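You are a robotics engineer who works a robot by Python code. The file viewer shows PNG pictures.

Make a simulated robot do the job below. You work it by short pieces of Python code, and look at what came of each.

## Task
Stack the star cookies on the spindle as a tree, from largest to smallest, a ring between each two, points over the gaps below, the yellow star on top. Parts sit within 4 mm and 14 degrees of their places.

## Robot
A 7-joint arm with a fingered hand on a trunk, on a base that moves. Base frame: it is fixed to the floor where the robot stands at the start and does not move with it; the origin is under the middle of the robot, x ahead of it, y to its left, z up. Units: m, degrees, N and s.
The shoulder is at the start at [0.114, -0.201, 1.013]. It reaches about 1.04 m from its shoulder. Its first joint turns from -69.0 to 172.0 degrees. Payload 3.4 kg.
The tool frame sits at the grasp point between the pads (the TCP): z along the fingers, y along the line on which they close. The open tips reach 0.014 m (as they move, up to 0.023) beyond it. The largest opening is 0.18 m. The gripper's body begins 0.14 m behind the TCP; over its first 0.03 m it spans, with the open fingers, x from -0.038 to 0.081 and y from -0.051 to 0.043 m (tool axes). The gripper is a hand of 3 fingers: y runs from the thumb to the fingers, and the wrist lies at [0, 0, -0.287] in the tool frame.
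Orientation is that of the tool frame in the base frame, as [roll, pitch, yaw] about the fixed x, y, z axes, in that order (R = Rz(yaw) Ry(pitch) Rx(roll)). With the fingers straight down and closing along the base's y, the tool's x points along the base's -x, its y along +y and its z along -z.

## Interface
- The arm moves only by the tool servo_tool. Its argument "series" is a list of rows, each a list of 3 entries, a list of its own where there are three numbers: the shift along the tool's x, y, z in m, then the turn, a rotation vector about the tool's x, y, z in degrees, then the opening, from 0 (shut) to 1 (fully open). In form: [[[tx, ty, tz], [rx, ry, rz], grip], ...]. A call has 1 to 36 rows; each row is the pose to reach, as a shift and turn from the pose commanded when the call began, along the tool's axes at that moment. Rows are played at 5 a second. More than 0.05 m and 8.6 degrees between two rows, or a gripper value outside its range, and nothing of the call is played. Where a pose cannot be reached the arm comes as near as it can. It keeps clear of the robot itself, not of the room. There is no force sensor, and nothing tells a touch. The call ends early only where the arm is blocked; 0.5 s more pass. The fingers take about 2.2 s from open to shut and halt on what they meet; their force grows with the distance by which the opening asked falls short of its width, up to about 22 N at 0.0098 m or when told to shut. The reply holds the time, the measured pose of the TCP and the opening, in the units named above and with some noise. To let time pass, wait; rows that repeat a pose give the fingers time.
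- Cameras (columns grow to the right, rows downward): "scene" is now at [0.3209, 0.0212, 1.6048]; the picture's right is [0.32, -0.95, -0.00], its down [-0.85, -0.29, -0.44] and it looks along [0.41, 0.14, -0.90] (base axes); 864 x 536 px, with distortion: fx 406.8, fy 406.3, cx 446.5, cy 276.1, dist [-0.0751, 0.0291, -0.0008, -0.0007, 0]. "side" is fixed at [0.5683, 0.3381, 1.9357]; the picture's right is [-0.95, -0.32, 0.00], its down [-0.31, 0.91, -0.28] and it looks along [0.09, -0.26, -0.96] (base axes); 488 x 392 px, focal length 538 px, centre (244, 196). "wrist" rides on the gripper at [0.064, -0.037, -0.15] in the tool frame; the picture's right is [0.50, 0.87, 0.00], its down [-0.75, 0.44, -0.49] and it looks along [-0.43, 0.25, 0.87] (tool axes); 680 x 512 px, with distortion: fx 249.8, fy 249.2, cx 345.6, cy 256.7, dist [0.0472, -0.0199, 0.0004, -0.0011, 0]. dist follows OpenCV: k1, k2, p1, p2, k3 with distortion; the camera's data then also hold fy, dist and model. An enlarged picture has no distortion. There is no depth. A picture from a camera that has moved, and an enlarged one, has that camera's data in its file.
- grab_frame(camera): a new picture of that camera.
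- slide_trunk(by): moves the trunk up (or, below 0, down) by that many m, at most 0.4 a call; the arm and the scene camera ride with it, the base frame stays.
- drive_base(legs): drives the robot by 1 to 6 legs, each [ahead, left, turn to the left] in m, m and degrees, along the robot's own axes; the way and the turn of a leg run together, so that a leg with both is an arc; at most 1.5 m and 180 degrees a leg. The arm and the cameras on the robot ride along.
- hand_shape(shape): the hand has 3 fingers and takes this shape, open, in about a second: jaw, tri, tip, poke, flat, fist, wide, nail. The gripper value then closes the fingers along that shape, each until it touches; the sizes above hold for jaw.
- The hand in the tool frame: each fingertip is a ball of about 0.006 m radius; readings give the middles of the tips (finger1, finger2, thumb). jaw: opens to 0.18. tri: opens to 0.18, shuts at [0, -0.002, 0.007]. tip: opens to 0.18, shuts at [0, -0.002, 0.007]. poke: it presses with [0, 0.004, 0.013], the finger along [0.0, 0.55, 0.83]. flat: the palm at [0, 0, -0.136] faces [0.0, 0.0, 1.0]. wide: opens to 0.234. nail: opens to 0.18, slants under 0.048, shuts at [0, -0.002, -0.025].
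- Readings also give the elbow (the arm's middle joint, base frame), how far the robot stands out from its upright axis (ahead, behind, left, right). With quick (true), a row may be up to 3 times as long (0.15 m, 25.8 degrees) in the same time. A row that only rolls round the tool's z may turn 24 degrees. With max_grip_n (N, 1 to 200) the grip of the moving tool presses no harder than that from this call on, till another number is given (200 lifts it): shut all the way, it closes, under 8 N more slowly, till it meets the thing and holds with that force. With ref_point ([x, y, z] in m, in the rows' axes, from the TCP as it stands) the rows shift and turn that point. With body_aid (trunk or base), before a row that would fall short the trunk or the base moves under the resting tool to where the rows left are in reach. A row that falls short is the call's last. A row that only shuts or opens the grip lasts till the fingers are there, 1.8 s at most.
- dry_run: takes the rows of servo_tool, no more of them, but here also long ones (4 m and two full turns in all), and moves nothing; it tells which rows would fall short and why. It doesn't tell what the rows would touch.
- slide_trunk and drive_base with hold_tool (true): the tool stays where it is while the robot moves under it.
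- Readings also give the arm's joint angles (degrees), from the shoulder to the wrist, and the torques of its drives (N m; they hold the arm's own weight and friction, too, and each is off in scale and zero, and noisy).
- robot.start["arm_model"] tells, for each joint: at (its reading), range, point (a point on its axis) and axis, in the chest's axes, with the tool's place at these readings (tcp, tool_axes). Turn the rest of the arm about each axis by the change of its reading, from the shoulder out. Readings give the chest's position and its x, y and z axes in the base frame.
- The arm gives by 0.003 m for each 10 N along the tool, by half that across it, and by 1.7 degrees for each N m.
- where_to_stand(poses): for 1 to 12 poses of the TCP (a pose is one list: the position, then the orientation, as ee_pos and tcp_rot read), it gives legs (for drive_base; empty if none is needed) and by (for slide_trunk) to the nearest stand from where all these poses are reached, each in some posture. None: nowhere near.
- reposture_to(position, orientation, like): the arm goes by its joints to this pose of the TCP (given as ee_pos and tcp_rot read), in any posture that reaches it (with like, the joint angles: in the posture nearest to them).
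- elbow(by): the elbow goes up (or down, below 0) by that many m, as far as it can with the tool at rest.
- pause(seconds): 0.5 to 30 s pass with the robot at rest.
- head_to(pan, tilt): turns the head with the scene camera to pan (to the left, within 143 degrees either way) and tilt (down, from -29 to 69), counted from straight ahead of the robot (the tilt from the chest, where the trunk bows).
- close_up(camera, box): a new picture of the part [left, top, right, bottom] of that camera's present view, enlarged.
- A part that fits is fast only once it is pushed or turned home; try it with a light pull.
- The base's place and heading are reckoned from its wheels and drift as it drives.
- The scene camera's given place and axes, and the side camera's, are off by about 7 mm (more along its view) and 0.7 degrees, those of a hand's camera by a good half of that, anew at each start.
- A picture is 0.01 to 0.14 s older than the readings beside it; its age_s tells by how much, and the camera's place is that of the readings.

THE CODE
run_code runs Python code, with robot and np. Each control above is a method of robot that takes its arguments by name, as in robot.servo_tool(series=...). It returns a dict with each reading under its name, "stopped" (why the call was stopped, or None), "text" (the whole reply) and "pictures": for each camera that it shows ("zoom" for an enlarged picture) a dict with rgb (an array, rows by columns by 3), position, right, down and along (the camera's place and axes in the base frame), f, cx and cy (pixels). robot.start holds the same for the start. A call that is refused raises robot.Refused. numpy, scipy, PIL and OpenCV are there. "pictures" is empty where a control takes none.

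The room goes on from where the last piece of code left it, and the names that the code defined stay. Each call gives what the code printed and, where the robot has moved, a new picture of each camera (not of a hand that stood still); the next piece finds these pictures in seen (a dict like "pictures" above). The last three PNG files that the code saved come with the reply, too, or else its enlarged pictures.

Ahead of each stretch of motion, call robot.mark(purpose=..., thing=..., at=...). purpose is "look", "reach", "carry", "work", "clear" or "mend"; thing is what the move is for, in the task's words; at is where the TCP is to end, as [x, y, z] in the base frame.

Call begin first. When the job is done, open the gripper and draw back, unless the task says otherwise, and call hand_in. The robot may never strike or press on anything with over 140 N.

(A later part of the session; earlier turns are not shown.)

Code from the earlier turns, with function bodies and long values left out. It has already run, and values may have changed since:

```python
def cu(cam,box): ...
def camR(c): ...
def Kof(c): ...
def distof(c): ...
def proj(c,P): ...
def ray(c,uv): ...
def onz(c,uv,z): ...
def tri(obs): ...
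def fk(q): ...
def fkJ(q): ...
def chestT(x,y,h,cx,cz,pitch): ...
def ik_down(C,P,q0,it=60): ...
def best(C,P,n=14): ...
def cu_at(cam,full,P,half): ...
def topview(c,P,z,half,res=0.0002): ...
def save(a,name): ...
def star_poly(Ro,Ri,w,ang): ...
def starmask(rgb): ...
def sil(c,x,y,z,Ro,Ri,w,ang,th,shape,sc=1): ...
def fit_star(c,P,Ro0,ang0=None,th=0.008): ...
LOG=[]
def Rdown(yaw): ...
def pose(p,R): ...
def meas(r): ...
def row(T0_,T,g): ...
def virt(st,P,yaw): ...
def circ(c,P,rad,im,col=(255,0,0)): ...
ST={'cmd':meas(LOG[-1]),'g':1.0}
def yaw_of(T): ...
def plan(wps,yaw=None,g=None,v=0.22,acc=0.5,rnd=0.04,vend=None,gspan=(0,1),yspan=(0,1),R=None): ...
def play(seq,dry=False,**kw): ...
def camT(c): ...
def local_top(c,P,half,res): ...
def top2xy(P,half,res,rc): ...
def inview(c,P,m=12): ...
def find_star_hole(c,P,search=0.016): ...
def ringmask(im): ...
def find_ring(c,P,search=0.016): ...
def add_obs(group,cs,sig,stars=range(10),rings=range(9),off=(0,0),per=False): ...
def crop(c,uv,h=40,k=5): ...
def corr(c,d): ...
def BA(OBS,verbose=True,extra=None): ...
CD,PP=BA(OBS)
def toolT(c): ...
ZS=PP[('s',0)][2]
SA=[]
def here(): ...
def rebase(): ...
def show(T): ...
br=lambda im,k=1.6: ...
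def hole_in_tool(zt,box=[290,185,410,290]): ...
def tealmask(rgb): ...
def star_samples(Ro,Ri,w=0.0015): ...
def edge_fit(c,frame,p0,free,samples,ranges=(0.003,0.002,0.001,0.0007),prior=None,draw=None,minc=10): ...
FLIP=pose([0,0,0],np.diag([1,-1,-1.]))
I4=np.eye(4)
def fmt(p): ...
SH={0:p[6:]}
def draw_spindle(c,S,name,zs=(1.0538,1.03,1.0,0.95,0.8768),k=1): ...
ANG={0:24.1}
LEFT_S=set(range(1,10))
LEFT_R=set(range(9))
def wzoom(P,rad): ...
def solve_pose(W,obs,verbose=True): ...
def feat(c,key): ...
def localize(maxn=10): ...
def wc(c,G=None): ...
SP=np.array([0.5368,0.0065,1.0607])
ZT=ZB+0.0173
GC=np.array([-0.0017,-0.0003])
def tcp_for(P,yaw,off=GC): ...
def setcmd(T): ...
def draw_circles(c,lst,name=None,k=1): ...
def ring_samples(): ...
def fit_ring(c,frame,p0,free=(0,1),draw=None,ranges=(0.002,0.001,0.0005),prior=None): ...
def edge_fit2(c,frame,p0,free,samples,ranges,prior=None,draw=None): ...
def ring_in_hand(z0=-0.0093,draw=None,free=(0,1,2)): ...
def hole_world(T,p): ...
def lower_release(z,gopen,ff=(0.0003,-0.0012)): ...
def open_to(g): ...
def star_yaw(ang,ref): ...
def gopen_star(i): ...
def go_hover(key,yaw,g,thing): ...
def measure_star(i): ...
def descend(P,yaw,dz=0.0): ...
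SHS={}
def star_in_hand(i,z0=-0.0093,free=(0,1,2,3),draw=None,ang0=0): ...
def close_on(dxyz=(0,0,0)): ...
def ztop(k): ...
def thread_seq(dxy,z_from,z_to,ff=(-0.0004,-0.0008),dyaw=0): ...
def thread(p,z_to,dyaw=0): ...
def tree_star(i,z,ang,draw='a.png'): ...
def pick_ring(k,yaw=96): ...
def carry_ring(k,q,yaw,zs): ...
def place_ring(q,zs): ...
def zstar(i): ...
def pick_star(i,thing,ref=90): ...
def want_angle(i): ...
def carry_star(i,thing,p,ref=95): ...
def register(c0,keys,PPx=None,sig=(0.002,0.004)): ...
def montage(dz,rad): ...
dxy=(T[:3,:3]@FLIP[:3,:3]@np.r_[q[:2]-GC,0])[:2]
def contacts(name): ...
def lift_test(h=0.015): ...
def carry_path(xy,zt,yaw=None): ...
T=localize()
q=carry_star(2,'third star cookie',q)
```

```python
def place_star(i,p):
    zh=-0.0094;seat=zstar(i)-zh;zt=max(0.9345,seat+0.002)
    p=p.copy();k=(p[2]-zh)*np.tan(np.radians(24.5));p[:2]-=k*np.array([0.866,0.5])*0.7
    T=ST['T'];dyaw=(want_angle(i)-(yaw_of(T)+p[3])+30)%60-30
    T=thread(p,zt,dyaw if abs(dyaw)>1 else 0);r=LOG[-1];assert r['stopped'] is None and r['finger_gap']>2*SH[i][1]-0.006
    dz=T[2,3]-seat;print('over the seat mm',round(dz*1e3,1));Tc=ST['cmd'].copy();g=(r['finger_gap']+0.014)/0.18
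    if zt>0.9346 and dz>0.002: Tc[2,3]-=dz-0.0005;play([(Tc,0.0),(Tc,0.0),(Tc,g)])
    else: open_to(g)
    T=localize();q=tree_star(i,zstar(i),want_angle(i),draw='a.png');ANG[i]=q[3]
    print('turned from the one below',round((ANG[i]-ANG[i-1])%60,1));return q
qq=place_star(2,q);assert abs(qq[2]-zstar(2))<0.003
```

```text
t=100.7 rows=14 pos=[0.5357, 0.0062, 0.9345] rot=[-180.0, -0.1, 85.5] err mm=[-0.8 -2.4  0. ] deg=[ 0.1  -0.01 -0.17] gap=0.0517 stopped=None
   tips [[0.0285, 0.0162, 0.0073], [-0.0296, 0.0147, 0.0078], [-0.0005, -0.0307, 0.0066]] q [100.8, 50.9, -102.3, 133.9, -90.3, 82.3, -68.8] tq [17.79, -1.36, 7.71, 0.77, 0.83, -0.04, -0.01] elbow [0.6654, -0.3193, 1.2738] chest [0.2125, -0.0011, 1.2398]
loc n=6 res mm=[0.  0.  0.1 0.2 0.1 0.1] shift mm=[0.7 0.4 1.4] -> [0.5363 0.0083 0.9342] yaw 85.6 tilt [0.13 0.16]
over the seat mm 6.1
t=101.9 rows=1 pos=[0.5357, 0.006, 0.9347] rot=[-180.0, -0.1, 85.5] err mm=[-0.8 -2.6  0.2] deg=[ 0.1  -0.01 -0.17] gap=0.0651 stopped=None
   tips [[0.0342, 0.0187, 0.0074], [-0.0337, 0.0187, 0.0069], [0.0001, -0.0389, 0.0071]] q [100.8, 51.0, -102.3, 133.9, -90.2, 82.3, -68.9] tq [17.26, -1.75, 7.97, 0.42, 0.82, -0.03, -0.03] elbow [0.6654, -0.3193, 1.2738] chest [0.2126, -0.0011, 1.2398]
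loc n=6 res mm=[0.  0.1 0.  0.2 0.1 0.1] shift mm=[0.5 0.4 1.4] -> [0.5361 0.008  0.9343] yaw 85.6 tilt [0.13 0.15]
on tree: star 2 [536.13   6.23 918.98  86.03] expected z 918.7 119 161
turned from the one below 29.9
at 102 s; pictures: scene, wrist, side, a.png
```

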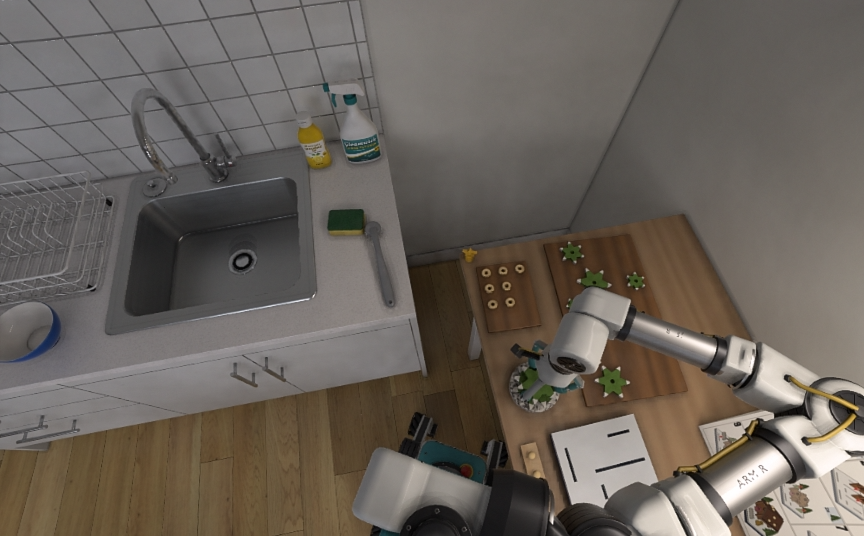

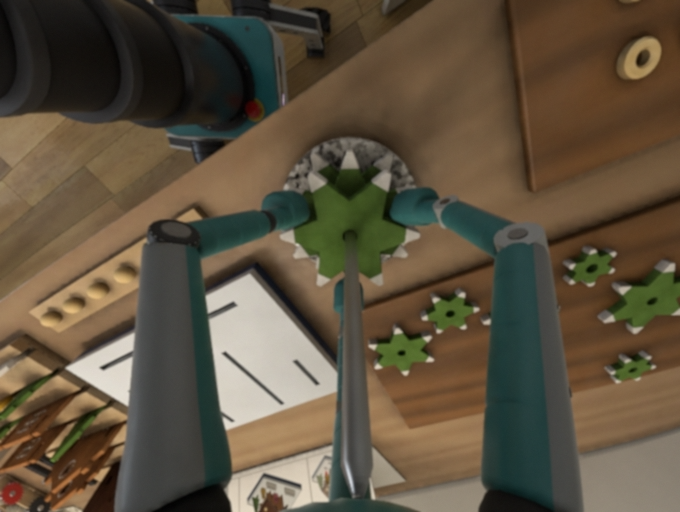

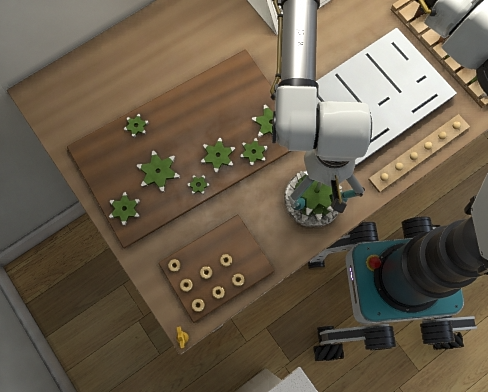

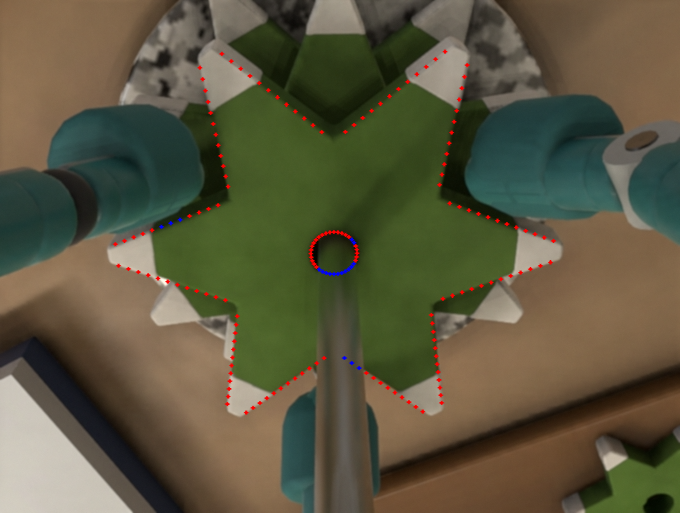

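```python
import io,contextlib
_play=play
def play(seq,dry=False,**kw):
    if dry: return _play(seq,dry=True)
    with contextlib.redirect_stdout(io.StringIO()): r=_play(seq,**kw)
    extra=[l for l in r['text'].split('\n') if l.split(':')[0] not in r]
    print(f"t={r['clock']} n={len(seq)} pos={r['ee_pos']} gap={r['finger_gap']} q={np.round(r['joint angles']).astype(int).tolist()} tq={r['joint torques'][:3]+r['joint torques'][4:6]} elbow_z={r['elbow'][2]} chest_z={r['chest position'][2]}",r['stopped'] or '',extra or '')
    assert r['stopped'] is None
    return r
def solve_pose(W,obs,verbose=True,_f=solve_pose):
    T,G=_f(W,obs,False)
    if verbose: print(f'   loc n={len(obs)}',show(T))
    return T,G
def carry_path(xy,zt,yaw=None):
    c0=ST['cmd'][:3,3].copy();d=c0[:2]-xy;L=np.linalg.norm(d);u=d/L
    return plan([[c0[0]-u[0]*0.004,c0[1]-u[1]*0.004,c0[2]+0.07],[*(xy+u*min(0.10,0.6*L)),zt+0.014],[*xy,zt]],yaw=yaw,rnd=[0.05,0.05],v=0.18,acc=0.15,yspan=(0.1,0.9))
def ring_cycle(k,i,yaw=96,yaw2=96):
    q=pick_ring(k,yaw);q=carry_ring(k,q,yaw2,zstar(i));p=place_ring(q,zstar(i))
    qq=tree_star(i,zstar(i),ANG[i],draw='b.png');print('star below turned by',round(qq[3]-ANG[i],1))
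    assert abs(p[2]-zstar(i)-0.0105)<0.004
    return p,qq
p,qq=ring_cycle(6,2)
```

```text
t=105.4 n=15 pos=[0.6299, 0.2182, 0.9136] gap=0.0354 q=[98, 22, -102, 94, -86, 80, -90] tq=[24.63, -1.03, 10.0, 0.78, -0.11] elbow_z=1.2579 chest_z=1.2306  
   loc n=7 [0.6293 0.2188 0.9131] yaw 95.9 tilt [ 0.15 -0.09]
ring on board [628.48 216.67 874.42] 94 121 map [628.8 217.1]
t=106.7 n=5 pos=[0.6265, 0.2179, 0.8843] gap=0.0354 q=[96, 22, -103, 94, -88, 78, -90] tq=[24.66, -1.44, 9.87, 0.8, -0.09] elbow_z=1.2451 chest_z=1.2306  
   loc n=6 [0.6279 0.2184 0.8849] yaw 95.9 tilt [ 0.21 -0.06]
ring in hand [-1.12 -0.11 -9.25  0.    0.    0.  ] 96 118
rest [ 0.1 -0.1] -1.0
t=108.3 n=3 pos=[0.6279, 0.2188, 0.8846] gap=0.0185 q=[96, 22, -103, 94, -88, 78, -90] tq=[24.35, -1.48, 9.51, 0.82, -0.19] elbow_z=1.2445 chest_z=1.2306  
ring in hand [-1.19 -0.72 -6.13  0.    3.8  -3.48] 83 87
   loc n=7 [0.6277 0.219  0.884 ] yaw 95.9 tilt [ 0.24 -0.05]
t=111.9 n=16 pos=[0.5354, 0.0061, 1.0895] gap=0.018 q=[116, 51, -90, 129, -67, 95, -82] tq=[16.06, -3.3, 7.55, 0.84, 0.09] elbow_z=1.3356 chest_z=1.2294  
   loc n=10 [0.5356 0.0072 1.0892] yaw 95.9 tilt [0.02 0.02]
ring in hand [-1.28 -0.96 -7.25  0.    1.61 -1.1 ] 73 75
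to spindle mm [  0.1   0.5 -21.2]
Traceback (most recent call last):
  File "code65", line 23, in <module>
    p,qq=ring_cycle(6,2)
         ~~~~~~~~~~^^^^^
  File "code65", line 19, in ring_cycle
    q=pick_ring(k,yaw);q=carry_ring(k,q,yaw2,zstar(i));p=place_ring(q,zstar(i))
                         ~~~~~~~~~~^^^^^^^^^^^^^^^^^^^
  File "code55", line 19, in carry_ring
    assert 0.018<r['finger_gap']<0.0265 and n>30
           ^^^^^^^^^^^^^^^^^^^^^^^^^^^^^^^^^^^^^
AssertionError
at 112 s; pictures: scene, wrist, side, b.png, a.png
```

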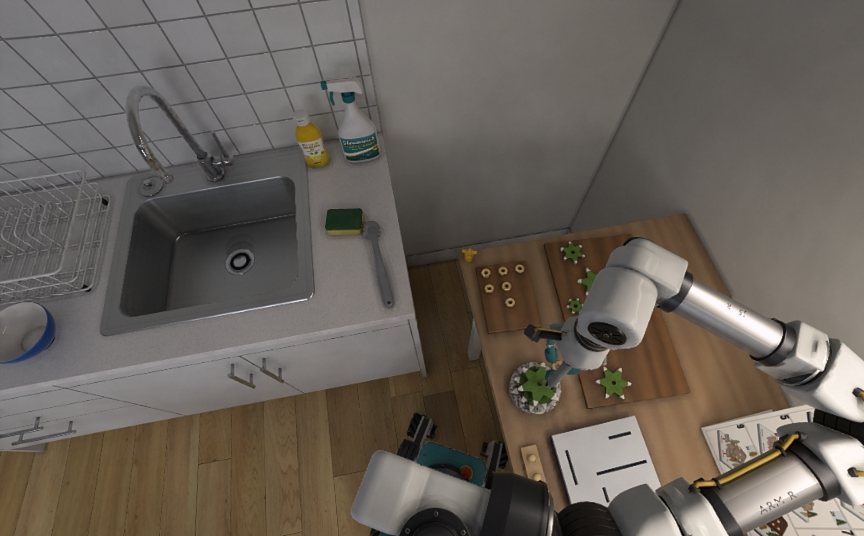

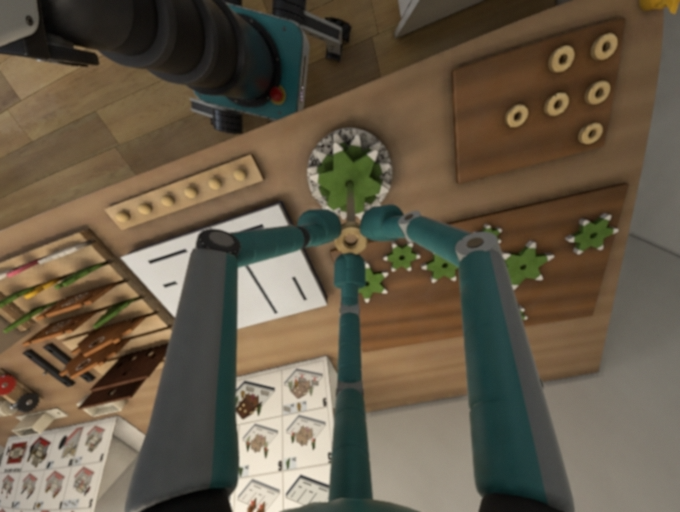

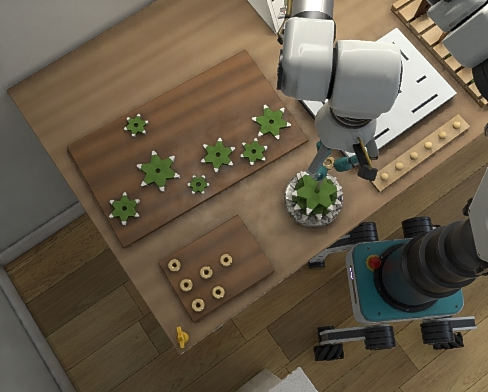

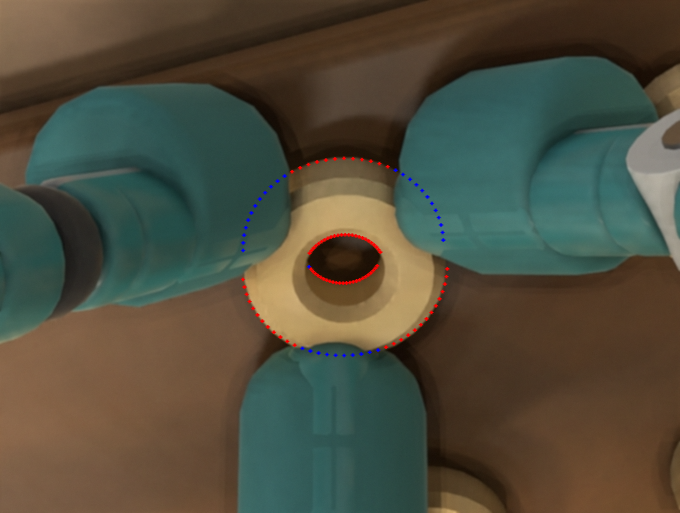

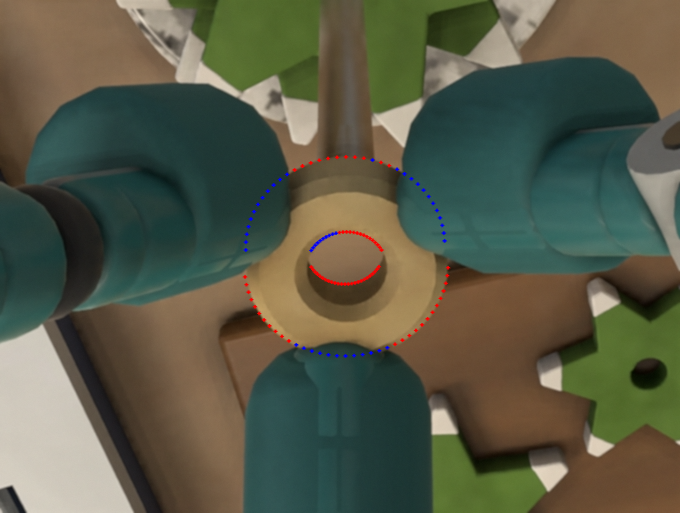

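```python
def place_ring(q,zs):
    zt=max(0.935,zs+0.0173+0.003);T=thread(q,zt)
    r=LOG[-1];assert r['finger_gap']>0.014
    dz=T[2,3]-(zs+0.0173);print('tips over the star mm',round(dz*1e3,1))
    Tc=ST['cmd'].copy()
    if dz>0.004: Tc[2,3]-=dz-0.002;play([(Tc,0.0),(Tc,0.2)])
    else: open_to(0.2)
    T=localize();P=np.r_[SP[:2],zs+0.0105]
    p,n,m=fit_ring(wc(wzoom(P,0.02)),I4,[*P,0,0,0],(0,1,2),draw='b.png');print('ring on tree',fmt(p)[:3],'expected',round(P[2]*1e3,1),n,m)
    return p
q,n=ring_in_hand(z0=-0.007,free=(0,1,2,4,5))
p=place_ring(q,zstar(2));qq=tree_star(2,zstar(2),ANG[2],draw='b.png')
```

```text
ring in hand [-1.27 -0.94 -7.23  0.    1.51 -1.1 ] 72 76
t=115.1 n=13 pos=[0.5349, 0.0069, 0.9395] gap=0.017 q=[100, 51, -100, 134, -90, 84, -79] tq=[16.53, -1.1, 7.45, 0.92, 0.46] elbow_z=1.2656 chest_z=1.2385  
   loc n=6 [0.5348 0.0079 0.9388] yaw 95.9 tilt [-0.09 -0.05]
tips over the star mm 2.8
t=116.5 n=1 pos=[0.5348, 0.0065, 0.9398] gap=0.0345 q=[100, 51, -100, 134, -90, 84, -79] tq=[17.29, -2.16, 7.66, 0.77, 0.05] elbow_z=1.2656 chest_z=1.2385  
   loc n=6 [0.5346 0.0074 0.939 ] yaw 95.9 tilt [-0.09 -0.08]
ring on tree [536.02   6.67 930.7 ] expected 929.2 58 75
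on tree: star 2 [536.96   6.85 919.13  86.1 ] expected z 918.7 68 99
at 117 s; pictures: scene, wrist, side, b.png
```

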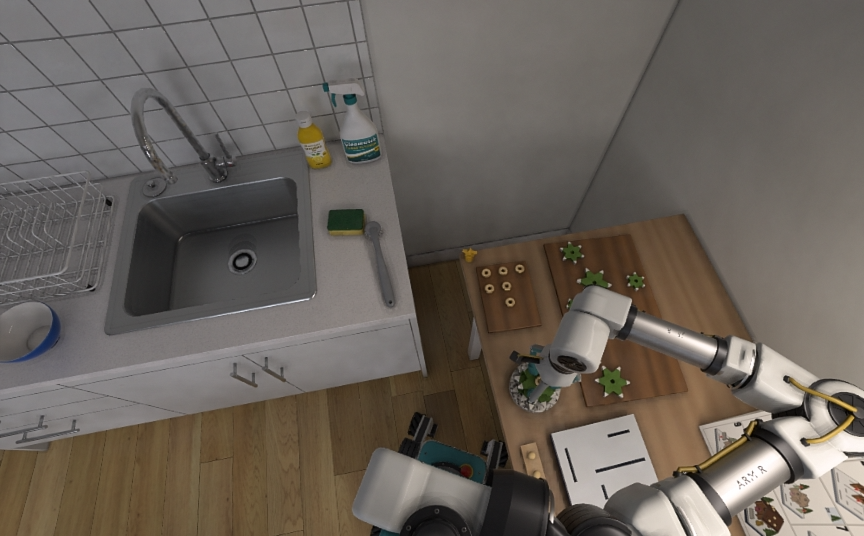

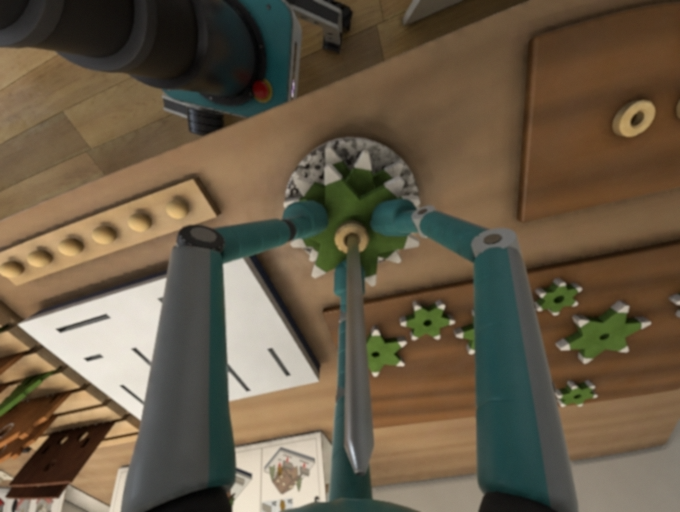

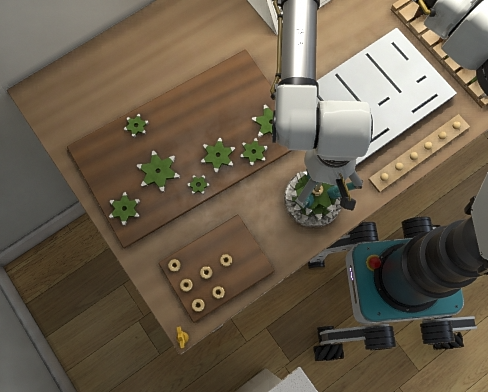

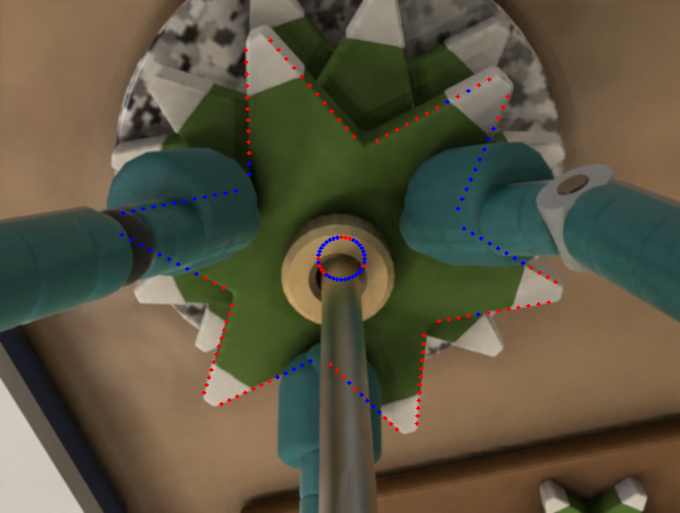

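```python
def close_on(dxyz=(0,0,0),force=8):
    T=ST['cmd'].copy();T[:3,3]+=dxyz
    rows=([(T,ST['g'])] if np.linalg.norm(dxyz)>1e-4 else [])+[(T,0.0),(T,0.0)]
    return play(rows,max_grip_n=force)
def gopen_star(i): return (2*(SHS[i][1]+0.002)+0.014)/0.18
def pick_star(i,thing,ref=90,force=8):
    yaw=star_yaw(SA[i],ref);T=go_hover(('s',i),yaw,gopen_star(i),thing)
    p=measure_star(i);sh=SHS[i]+[0.00045,0];print('shape diff mm',np.round((SH[i]-sh)*1e3,2));SH[i]=(SH[i]+sh)/2
    assert np.linalg.norm(p[:2]-PP[('s',i)][:2])<0.003 and abs(p[3]-SA[i])<3
    yaw=star_yaw(p[3],yaw);T=descend(p,yaw,-0.0005)
    q,n=star_in_hand(i,z0=ZS-T[2,3]);assert n>60
    dz=-(0.5*(T[2,3]-ZT)+0.5*(-q[2]-0.0093))-0.0009;dxy=(T[:3,:3]@FLIP[:3,:3]@np.r_[q[:2]-GC,0])[:2];print('rest',np.round(dxy*1e3,1),round(dz*1e3,1))
    assert abs(dz)<0.005 and np.linalg.norm(dxy)<0.004
    r=close_on(np.r_[dxy if np.linalg.norm(dxy)>0.0015 else [0,0],dz if dz<-0.0004 else 0],force);print('   tips',r['fingertips'])
    q,n=star_in_hand(i,z0=-0.0088,free=(0,1,2,3,4,5),draw='b.png')
    assert abs(r['finger_gap']-2*(SH[i][1]+0.001))<0.006 and n>35 and abs(q[2]+0.0088)<0.003
    robot.mark(purpose='carry',thing=thing,at=[float(SP[0]),float(SP[1]),float(zstar(i)+0.01)])
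    r=lift_test();q,n=star_in_hand(i,z0=-0.0088,free=(0,1,2,3,4,5),draw='b.png');LEFT_S.discard(i);localize()
    assert abs(r['finger_gap']-2*(SH[i][1]+0.001))<0.006 and n>35 and abs(q[2]+0.0088)<0.0025
    return q
q=pick_star(3,'fourth star cookie',ref=70)
q=carry_star(3,'fourth star cookie',q,ref=65)
```

```text
t=120.3 n=16 pos=[0.8605, 0.0571, 0.9141] gap=0.0641 q=[96, 41, -100, 73, -86, 83, -98] tq=[25.81, -0.98, 9.78, 0.79, -0.11] elbow_z=1.2459 chest_z=1.2343  
   loc n=4 [0.8632 0.0566 0.9146] yaw 63.7 tilt [-0.13  0.11]
star 3 [860.83  56.49 874.42   3.82   0.     0.    47.26  23.5 ] 137 161
shape diff mm [ 0.12 -0.11]
t=121.6 n=6 pos=[0.8606, 0.0584, 0.8838] gap=0.0642 q=[93, 40, -100, 72, -87, 81, -98] tq=[24.21, -1.11, 8.66, 0.67, -0.11] elbow_z=1.2321 chest_z=1.2343  
   loc n=4 [0.8624 0.059  0.884 ] yaw 63.6 tilt [-0.08  0.1 ]
star in hand [-2.94  0.35 -9.5   0.15  0.    0.  ] 158 180
rest [-1.1 -0.8] -1.2
t=122.8 n=3 pos=[0.8606, 0.0585, 0.8837] gap=0.0504 q=[93, 40, -100, 72, -87, 80, -98] tq=[22.65, -1.02, 8.05, 0.83, -0.11] elbow_z=1.2321 chest_z=1.2329  
   tips [[0.028, 0.0173, 0.0073], [-0.0292, 0.0168, 0.0069], [0.0, -0.0292, 0.007]]
star in hand [-2.38 -1.92 -9.02 -0.28  0.01 -0.38] 126 138
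t=124.7 n=6 pos=[0.861, 0.058, 0.8965] gap=0.049 q=[94, 41, -100, 73, -86, 82, -97] tq=[26.03, -0.33, 9.84, 0.85, -0.1] elbow_z=1.2341 chest_z=1.2331  
star in hand [-1.83 -1.24 -8.51  0.03  0.36 -0.24] 112 129
   loc n=3 [0.8614 0.0583 0.8967] yaw 63.7 tilt [-0.09  0.13]
place yaw 55.033490131961614
t=128.7 n=18 pos=[0.5352, 0.0093, 1.0937] gap=0.048 q=[116, 51, -90, 129, -67, 95, -42] tq=[16.18, -3.8, 8.17, 0.96, -0.06] elbow_z=1.3383 chest_z=1.2325  
   loc n=4 [0.5366 0.0086 1.0925] yaw 55.3 tilt [-0.12  0.2 ]
star in hand [ -2.28  -0.41 -10.1   -0.16   0.51  -0.39] 97 132
to spindle mm [  1.2  -0.1 -21.6] angle 55.2 want 55.1
at 129 s; pictures: scene, wrist, side, b.png, a.png
```

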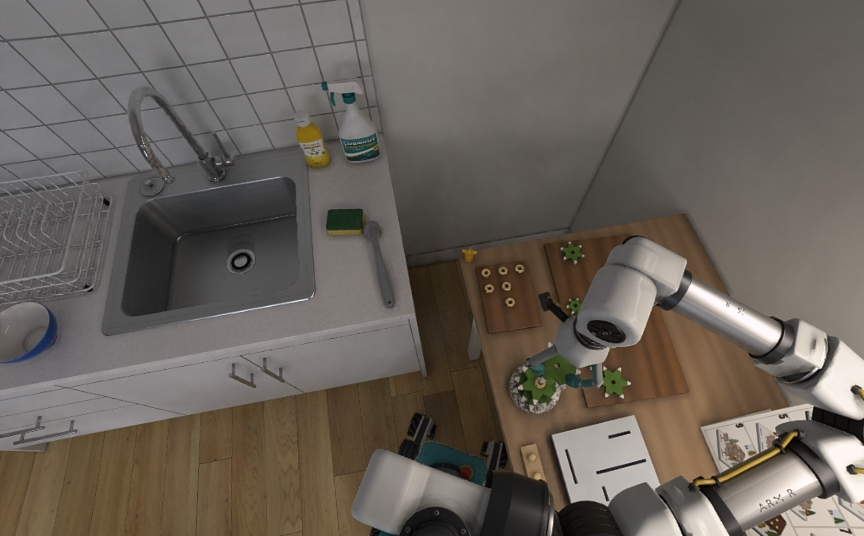

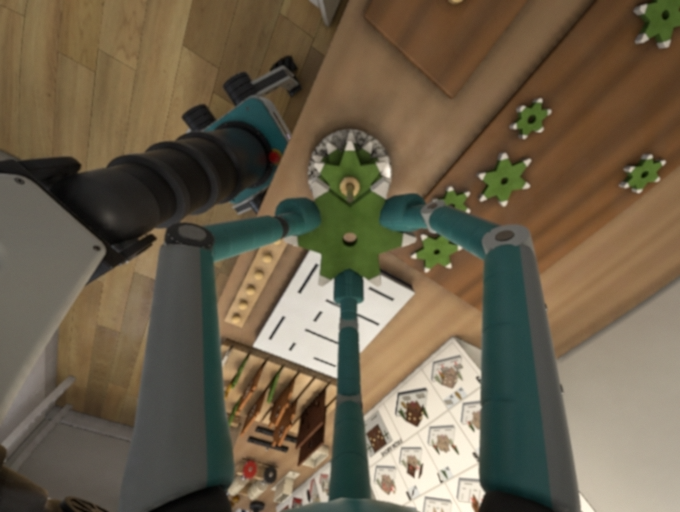

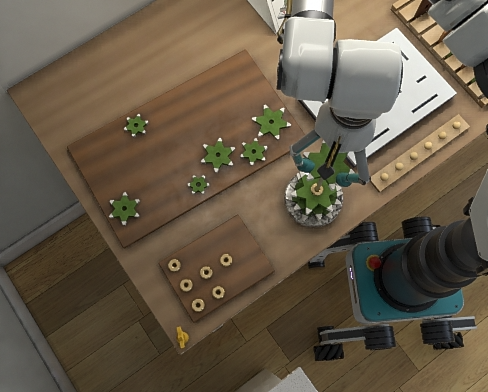

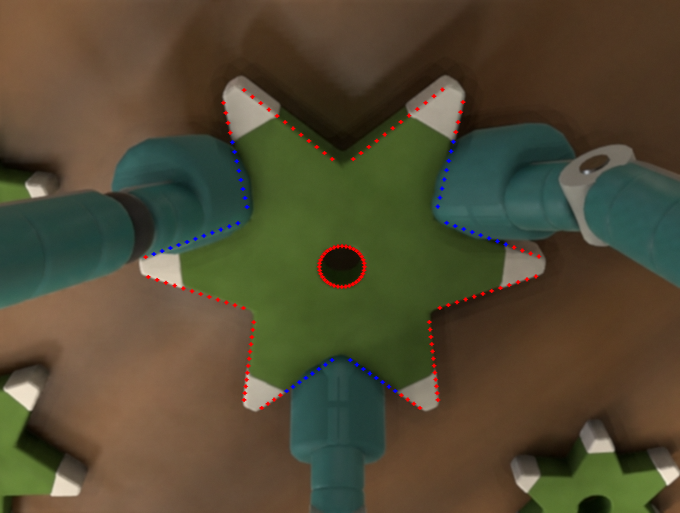

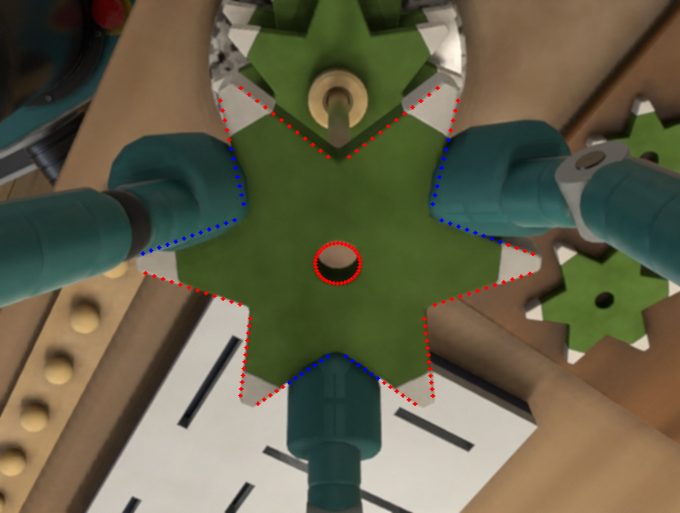

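```python
PITCH=0.0172
qq=place_star(3,q);assert abs(qq[2]-zstar(3))<0.003 and abs((ANG[3]-ANG[2])%60-30)<6
def pick_ring(k,yaw=96):
    P=PP[('r',k)];T=go_hover(('r',k),yaw,0.2,'ring')
    p,n,m=fit_ring(wc(wzoom(P,0.02)),I4,[P[0],P[1],ZS,0,0,0],(0,1));print('ring on board',fmt(p)[:3],n,m,'map',np.round(P[:2]*1e3,1))
    assert n>60 and np.linalg.norm(p[:2]-P[:2])<0.003
    T=descend(p,yaw,-0.0003)
    q,n=ring_in_hand(z0=ZS+0.0008-T[2,3])
    dz=-(0.6*(T[2,3]-ZT)+0.4*(-q[2]-0.0085))-0.0004;dxy=tcp_for(p,yaw)-T[:2,3];print('rest',np.round(dxy*1e3,1),round(dz*1e3,1))
    assert abs(dz)<0.005 and np.linalg.norm(dxy)<0.004
    d=np.r_[dxy if np.linalg.norm(dxy)>0.0015 else [0,0],dz if dz<-0.0005 else 0]
    r=close_on(d,6);print('   tips',r['fingertips']);q,n=ring_in_hand(z0=-0.007,free=(0,1,2,4,5),draw='b.png')
    assert 0.016<r['finger_gap']<0.0265 and n>35 and abs(q[4])<12 and abs(q[5])<12
    return q
def carry_ring(k,q,yaw,zs):
    LEFT_R.discard(k);T=localize();setcmd(T)
    robot.mark(purpose='carry',thing='ring',at=[float(SP[0]),float(SP[1]),float(max(0.935,zs+0.019))])
    r=play(carry_path(tcp_for(SP,yaw,q[:2]),1.09,yaw=yaw));T=localize()
    q,n=ring_in_hand(z0=-0.007,free=(0,1,2,4,5),draw='a.png');print('to spindle mm',np.round((SP-hole_world(T,q))*1e3,1))
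    assert 0.015<r['finger_gap']<0.0265 and n>30
    return q
q=pick_ring(5,66);q=carry_ring(5,q,66,zstar(3))
```

```text
t=131.7 n=13 pos=[0.5362, 0.0079, 0.9484] gap=0.0481 q=[99, 51, -99, 133, -89, 84, -39] tq=[16.2, -1.87, 7.88, 0.76, -0.18] elbow_z=1.273 chest_z=1.2452  
   loc n=3 [0.5377 0.0087 0.947 ] yaw 55.4 tilt [-0.18  0.14]
over the seat mm 1.5
t=132.9 n=1 pos=[0.5377, 0.0077, 0.9457] gap=0.0621 q=[99, 51, -100, 133, -89, 84, -39] tq=[17.32, -1.95, 8.04, 0.87, 0.01] elbow_z=1.273 chest_z=1.2452  
   loc n=3 [0.5373 0.0091 0.9462] yaw 55.3 tilt [-0.14  0.05]
on tree: star 3 [536.22   7.47 937.13 115.28] expected z 936.1 120 168
turned from the one below 29.3
t=136.2 n=14 pos=[0.6644, 0.188, 0.9151] gap=0.0358 q=[92, 27, -98, 93, -90, 82, -66] tq=[25.1, -1.08, 9.96, 0.76, -0.09] elbow_z=1.2525 chest_z=1.2545  
   loc n=8 [0.666  0.1889 0.9153] yaw 65.9 tilt [-0.14 -0.07]
ring on board [664.33 187.75 874.42] 92 121 map [664.6 188. ]
t=137.7 n=6 pos=[0.6642, 0.1885, 0.8846] gap=0.0361 q=[90, 27, -99, 92, -92, 80, -66] tq=[23.16, -0.26, 8.77, 0.67, 0.02] elbow_z=1.2428 chest_z=1.2546  
   loc n=9 [0.6654 0.1905 0.8841] yaw 65.9 tilt [-0.1  0. ]
ring in hand [-2.54  0.08 -8.6   0.    0.    0.  ] 94 119
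rest [-0.6 -1.1] -0.7
t=138.9 n=3 pos=[0.6634, 0.1902, 0.8854] gap=0.0189 q=[90, 27, -99, 92, -92, 80, -66] tq=[23.27, -0.09, 7.64, 0.28, 0.1] elbow_z=1.2428 chest_z=1.2564  
   tips [[0.0161, 0.0086, 0.0082], [-0.0141, 0.0082, 0.0069], [0.0008, -0.0158, 0.0084]]
ring in hand [ 0.02 -0.32 -7.41  0.    1.6  -3.06] 95 97
   loc n=8 [0.6641 0.1913 0.8844] yaw 65.9 tilt [-0.2   0.15]
t=142.5 n=16 pos=[0.5364, 0.0056, 1.0868] gap=0.0215 q=[107, 51, -86, 130, -72, 96, -52] tq=[16.47, -2.36, 7.98, 0.94, -0.03] elbow_z=1.3318 chest_z=1.2594  
   loc n=4 [0.5381 0.0068 1.0871] yaw 65.9 tilt [ 0.01 -0.02]
ring in hand [ 0.59 -0.29 -6.82  0.    1.81 -0.85] 74 78
to spindle mm [ -1.8  -0.7 -19.6]
at 142 s; pictures: scene, wrist, side, b.png, a.png
```

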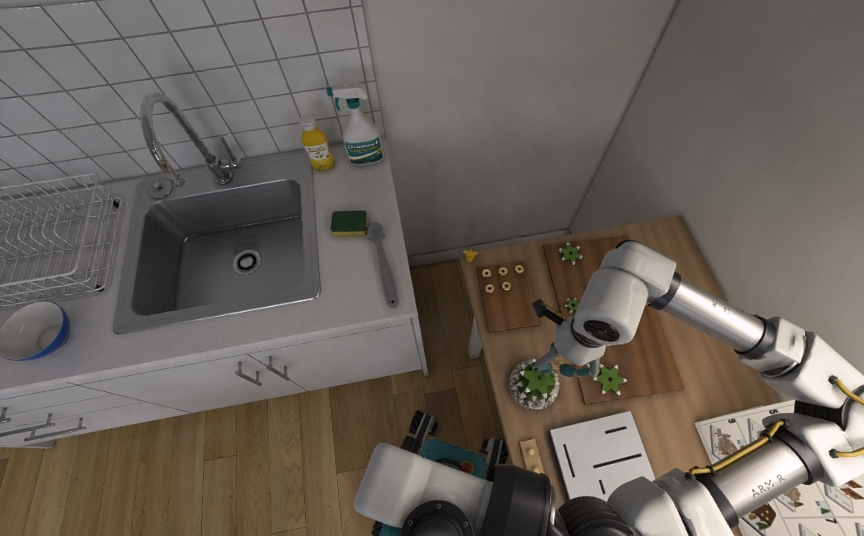

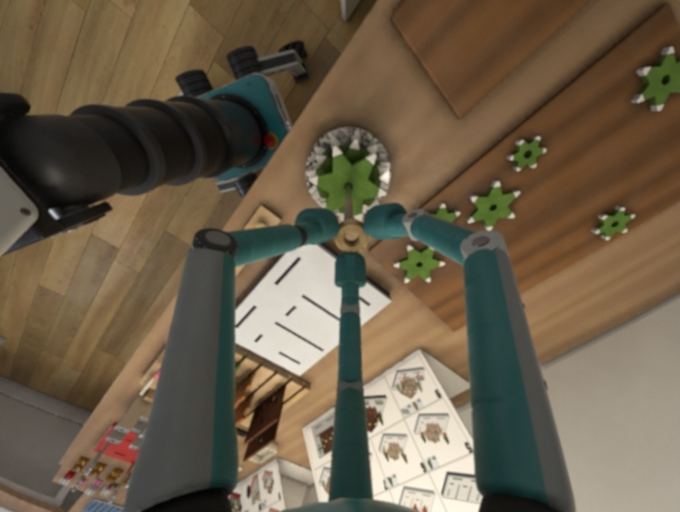

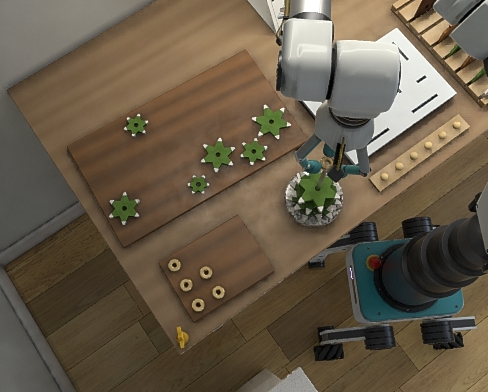

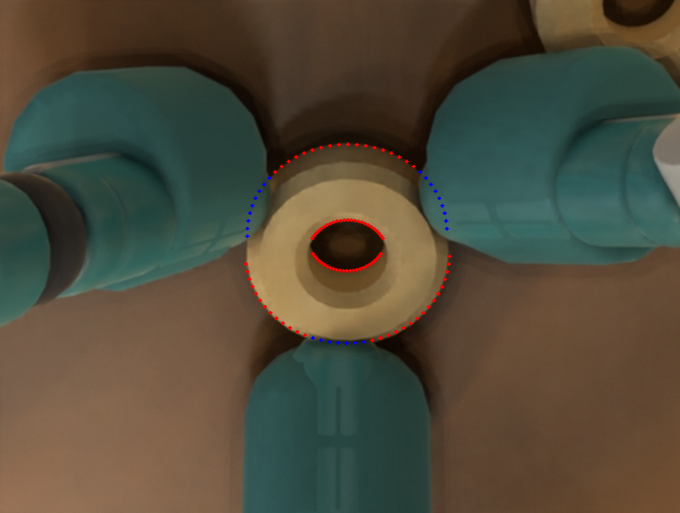

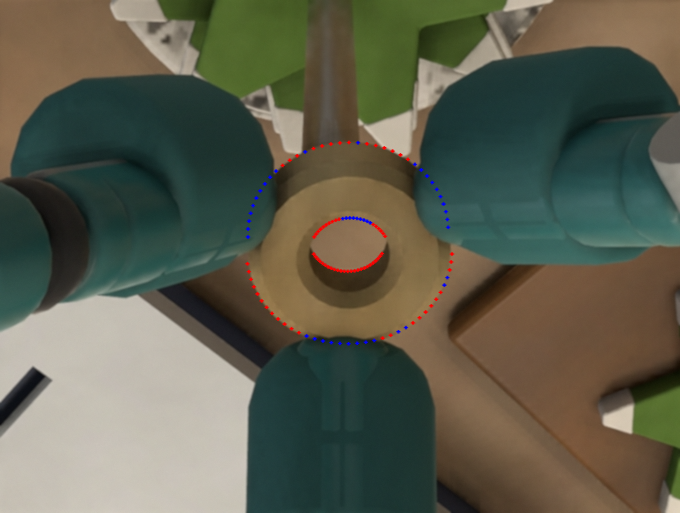

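```python
p=place_ring(q,zstar(3));qq=tree_star(3,zstar(3),ANG[3],draw='b.png');ANG[3]=qq[3];assert abs(p[2]-zstar(3)-0.011)<0.004
q=pick_star(4,'fifth star cookie',ref=70,force=7)
q=carry_star(4,'fifth star cookie',q,ref=80)
```

```text
t=145.3 n=12 pos=[0.534, 0.0042, 0.9568] gap=0.021 q=[97, 52, -97, 134, -90, 86, -50] tq=[15.83, -1.43, 7.01, 1.31, 0.58] elbow_z=1.2718 chest_z=1.2529  
   loc n=3 [0.5347 0.0049 0.9568] yaw 66.0 tilt [0.01 0.15]
tips over the star mm 3.4
t=146.8 n=1 pos=[0.5344, 0.0031, 0.9566] gap=0.0377 q=[97, 52, -97, 134, -90, 86, -50] tq=[17.04, -1.94, 7.79, 0.82, -0.01] elbow_z=1.2751 chest_z=1.2522  
   loc n=3 [0.5345 0.0039 0.9567] yaw 66.0 tilt [-0.01  0.04]
ring on tree [535.23   5.97 948.32] expected 946.6 63 70
on tree: star 3 [535.78   6.65 937.73 115.25] expected z 936.1 70 103
t=149.9 n=13 pos=[0.6724, -0.1248, 0.9143] gap=0.0616 q=[85, 77, -92, 120, -96, 84, -90] tq=[12.81, 1.35, 8.73, 0.77, -0.09] elbow_z=1.2483 chest_z=1.2613  
   loc n=3 [ 0.6714 -0.124   0.9139] yaw 68.4 tilt [0.07 0.02]
star 4 [ 670.84 -125.08  874.42    8.28    0.      0.     43.3    21.65] 144 164
shape diff mm [-0.03  0.  ]
t=151.3 n=5 pos=[0.6705, -0.1235, 0.8835] gap=0.0614 q=[82, 76, -93, 119, -98, 80, -90] tq=[12.65, 1.15, 8.65, 0.62, -0.22] elbow_z=1.2385 chest_z=1.2613  
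   loc n=3 [ 0.6711 -0.1224  0.8841] yaw 68.3 tilt [-0.01  0.04]
star in hand [-2.78 -0.78 -9.84 -0.04  0.    0.  ] 156 180
rest [ 0.  -1.2] -1.3
t=152.7 n=3 pos=[0.6709, -0.1238, 0.8835] gap=0.0466 q=[82, 76, -93, 119, -99, 80, -90] tq=[10.75, 1.53, 6.94, 0.58, -0.11] elbow_z=1.2385 chest_z=1.2616  
   tips [[0.0269, 0.0165, 0.0074], [-0.0267, 0.0166, 0.0069], [0.0002, -0.0272, 0.0066]]
star in hand [-2.2  -2.   -9.38 -0.86  0.15 -0.2 ] 125 139
t=154.3 n=6 pos=[0.6711, -0.1242, 0.8961] gap=0.0454 q=[83, 76, -92, 120, -97, 82, -90] tq=[13.99, 1.57, 9.32, 0.96, 0.04] elbow_z=1.2408 chest_z=1.2612  
star in hand [-2.18 -1.71 -8.75 -0.95  0.85 -0.07] 112 129
   loc n=2 [ 0.6707 -0.1232  0.8959] yaw 68.4 tilt [0.14 0.02]
place yaw 85.62578434325977
t=157.9 n=15 pos=[0.5358, 0.0077, 1.0935] gap=0.0454 q=[104, 50, -82, 130, -72, 99, -70] tq=[17.71, -1.75, 7.84, 0.97, -0.12] elbow_z=1.3194 chest_z=1.2582  
   loc n=7 [0.5361 0.0089 1.0918] yaw 85.4 tilt [ 0.02 -0.13]
star in hand [-2.51 -0.84 -9.73 -0.62  0.23 -0.88] 93 126
to spindle mm [  0.    0.2 -21.4] angle 24.8 want 24.7
at 158 s; pictures: scene, wrist, side, b.png, a.png
```

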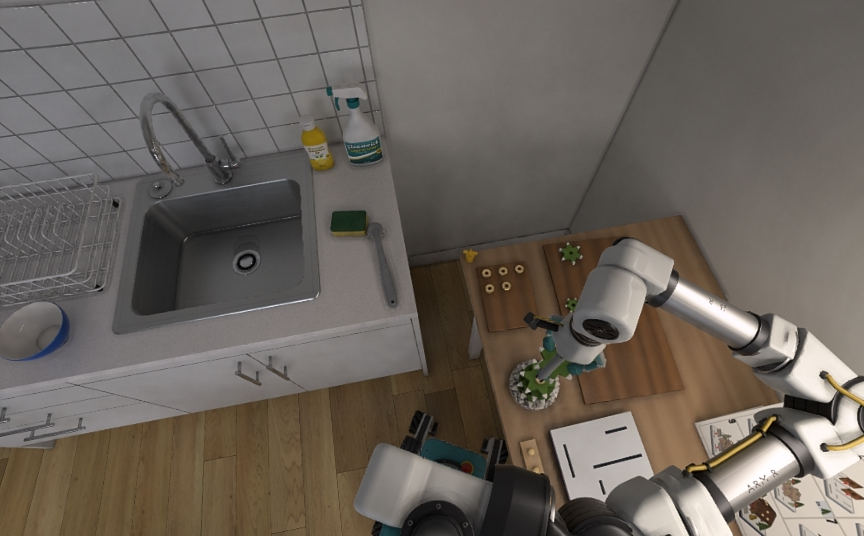

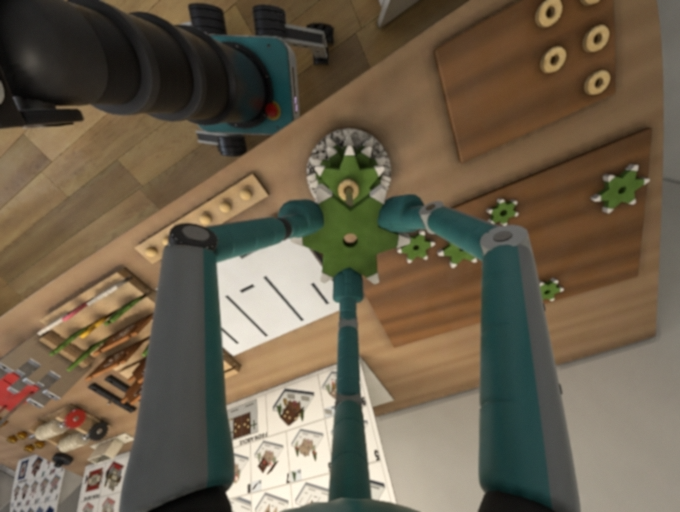

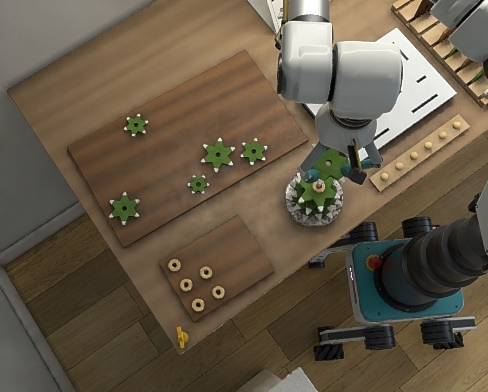

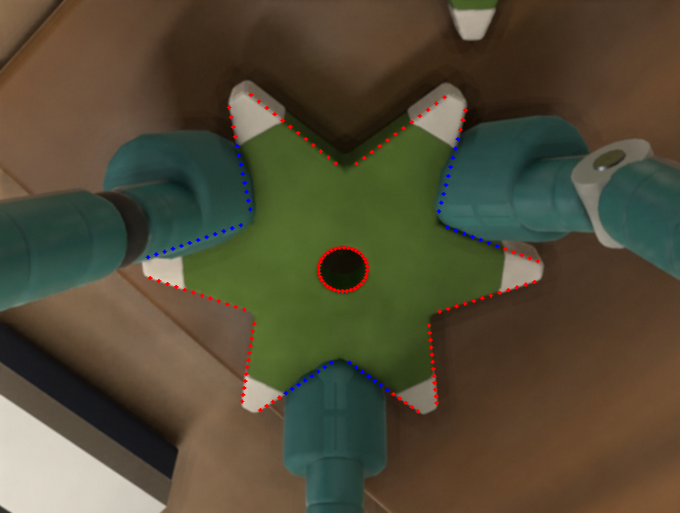

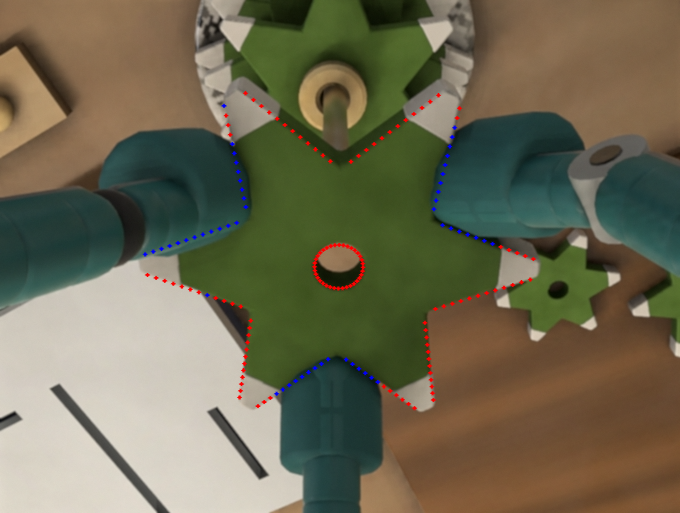

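```python
ZM={0:0.8843,1:0.9017,2:0.9191,3:0.9372}
def zstar(i):
    ks=np.array(sorted(ZM));a,b=np.polyfit(ks,[ZM[k] for k in ks],1);return a*i+b
def finish_star(i,q):
    qq=place_star(i,q);assert abs(qq[2]-zstar(i))<0.003 and abs((ANG[i]-ANG[i-1])%60-30)<6;ZM[i]=qq[2]
def finish_ring(i,q):
    p=place_ring(q,zstar(i));qq=tree_star(i,zstar(i),ANG[i],draw='b.png');print('star below turned',round(qq[3]-ANG[i],1))
    assert abs(p[2]-zstar(i)-0.011)<0.004 and abs(qq[3]-ANG[i])<4;ANG[i]=qq[3]
finish_star(4,q)
q=pick_ring(4,96);q=carry_ring(4,q,96,zstar(4));finish_ring(4,q)
```

```text
t=160.6 n=12 pos=[0.5355, 0.0071, 0.9666] gap=0.0453 q=[90, 51, -90, 133, -91, 90, -69] tq=[16.58, -0.91, 7.89, 0.9, -0.24] elbow_z=1.2579 chest_z=1.2638  
   loc n=3 [0.5356 0.0093 0.9666] yaw 85.4 tilt [ 0.01 -0.14]
over the seat mm 2.6
t=162.1 n=3 pos=[0.5357, 0.0073, 0.9665] gap=0.0595 q=[90, 51, -90, 133, -92, 90, -69] tq=[17.17, -0.15, 8.08, 0.89, 0.02] elbow_z=1.2579 chest_z=1.2638  
   loc n=3 [0.5358 0.0095 0.9652] yaw 85.4 tilt [ 0.01 -0.07]
on tree: star 4 [535.97   6.92 955.29 144.07] expected z 954.6 118 166
turned from the one below 28.8
t=165.4 n=14 pos=[0.6563, 0.2532, 0.9137] gap=0.0375 q=[85, 18, -92, 82, -95, 86, -97] tq=[26.1, -1.24, 10.0, 0.96, -0.11] elbow_z=1.2331 chest_z=1.2754  
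   loc n=6 [0.6582 0.2551 0.914 ] yaw 96.0 tilt [ 0.06 -0.12]
ring on board [657.68 252.63 874.42] 93 121 map [657.6 252.9]
t=166.7 n=5 pos=[0.6578, 0.251, 0.8839] gap=0.0375 q=[83, 18, -93, 82, -97, 83, -97] tq=[25.94, -0.96, 9.78, 0.75, -0.05] elbow_z=1.2213 chest_z=1.2753  
   loc n=6 [0.6567 0.2537 0.8846] yaw 95.9 tilt [ 0.02 -0.16]
ring in hand [-0.26 -0.47 -8.8   0.    0.    0.  ] 95 117
rest [0.5 0.6] -1.1
t=168.1 n=3 pos=[0.6555, 0.2526, 0.8845] gap=0.0183 q=[83, 18, -93, 81, -97, 83, -97] tq=[24.13, -0.41, 8.59, 0.64, 0.02] elbow_z=1.2211 chest_z=1.2754  
   tips [[0.0164, 0.0088, 0.0066], [-0.0134, 0.0081, 0.0073], [0.0, -0.014, 0.0072]]
ring in hand [-0.23 -2.38 -6.85  0.    2.09 -3.09] 89 92
   loc n=3 [0.6559 0.2546 0.8848] yaw 96.0 tilt [0.03 0.01]
t=172.0 n=17 pos=[0.5351, 0.0049, 1.0874] gap=0.0169 q=[100, 50, -80, 130, -75, 99, -80] tq=[17.55, -1.99, 7.65, 0.95, 0.05] elbow_z=1.3134 chest_z=1.2666  
   loc n=7 [0.5349 0.0067 1.0877] yaw 96.0 tilt [ 0.03 -0.01]
ring in hand [ 0.07 -0.57 -1.86  0.    1.18 -7.97] 47 65
to spindle mm [  1.3  -0.3 -25.2]
t=174.8 n=11 pos=[0.535, 0.0043, 0.9747] gap=0.0182 q=[87, 52, -87, 133, -92, 92, -80] tq=[16.28, 1.27, 7.08, 0.2, 1.04] elbow_z=1.2568 chest_z=1.2734  
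   loc n=4 [0.5347 0.0056 0.975 ] yaw 96.0 tilt [ 0.01 -0.01]
tips over the star mm 2.7
t=176.4 n=1 pos=[0.5362, 0.0036, 0.9763] gap=0.0369 q=[87, 52, -87, 133, -92, 92, -80] tq=[16.64, -0.6, 7.7, 0.88, 0.06] elbow_z=1.2566 chest_z=1.2742  
   loc n=4 [0.5355 0.0049 0.9747] yaw 96.0 tilt [ 0.06 -0.12]
ring on tree [536.38   4.84 965.81] expected 965.5 64 68
on tree: star 4 [535.73   5.8  955.87 145.33] expected z 955.0 81 113
star below turned 1.3
at 176 s; pictures: scene, wrist, side, a.png, b.png
```

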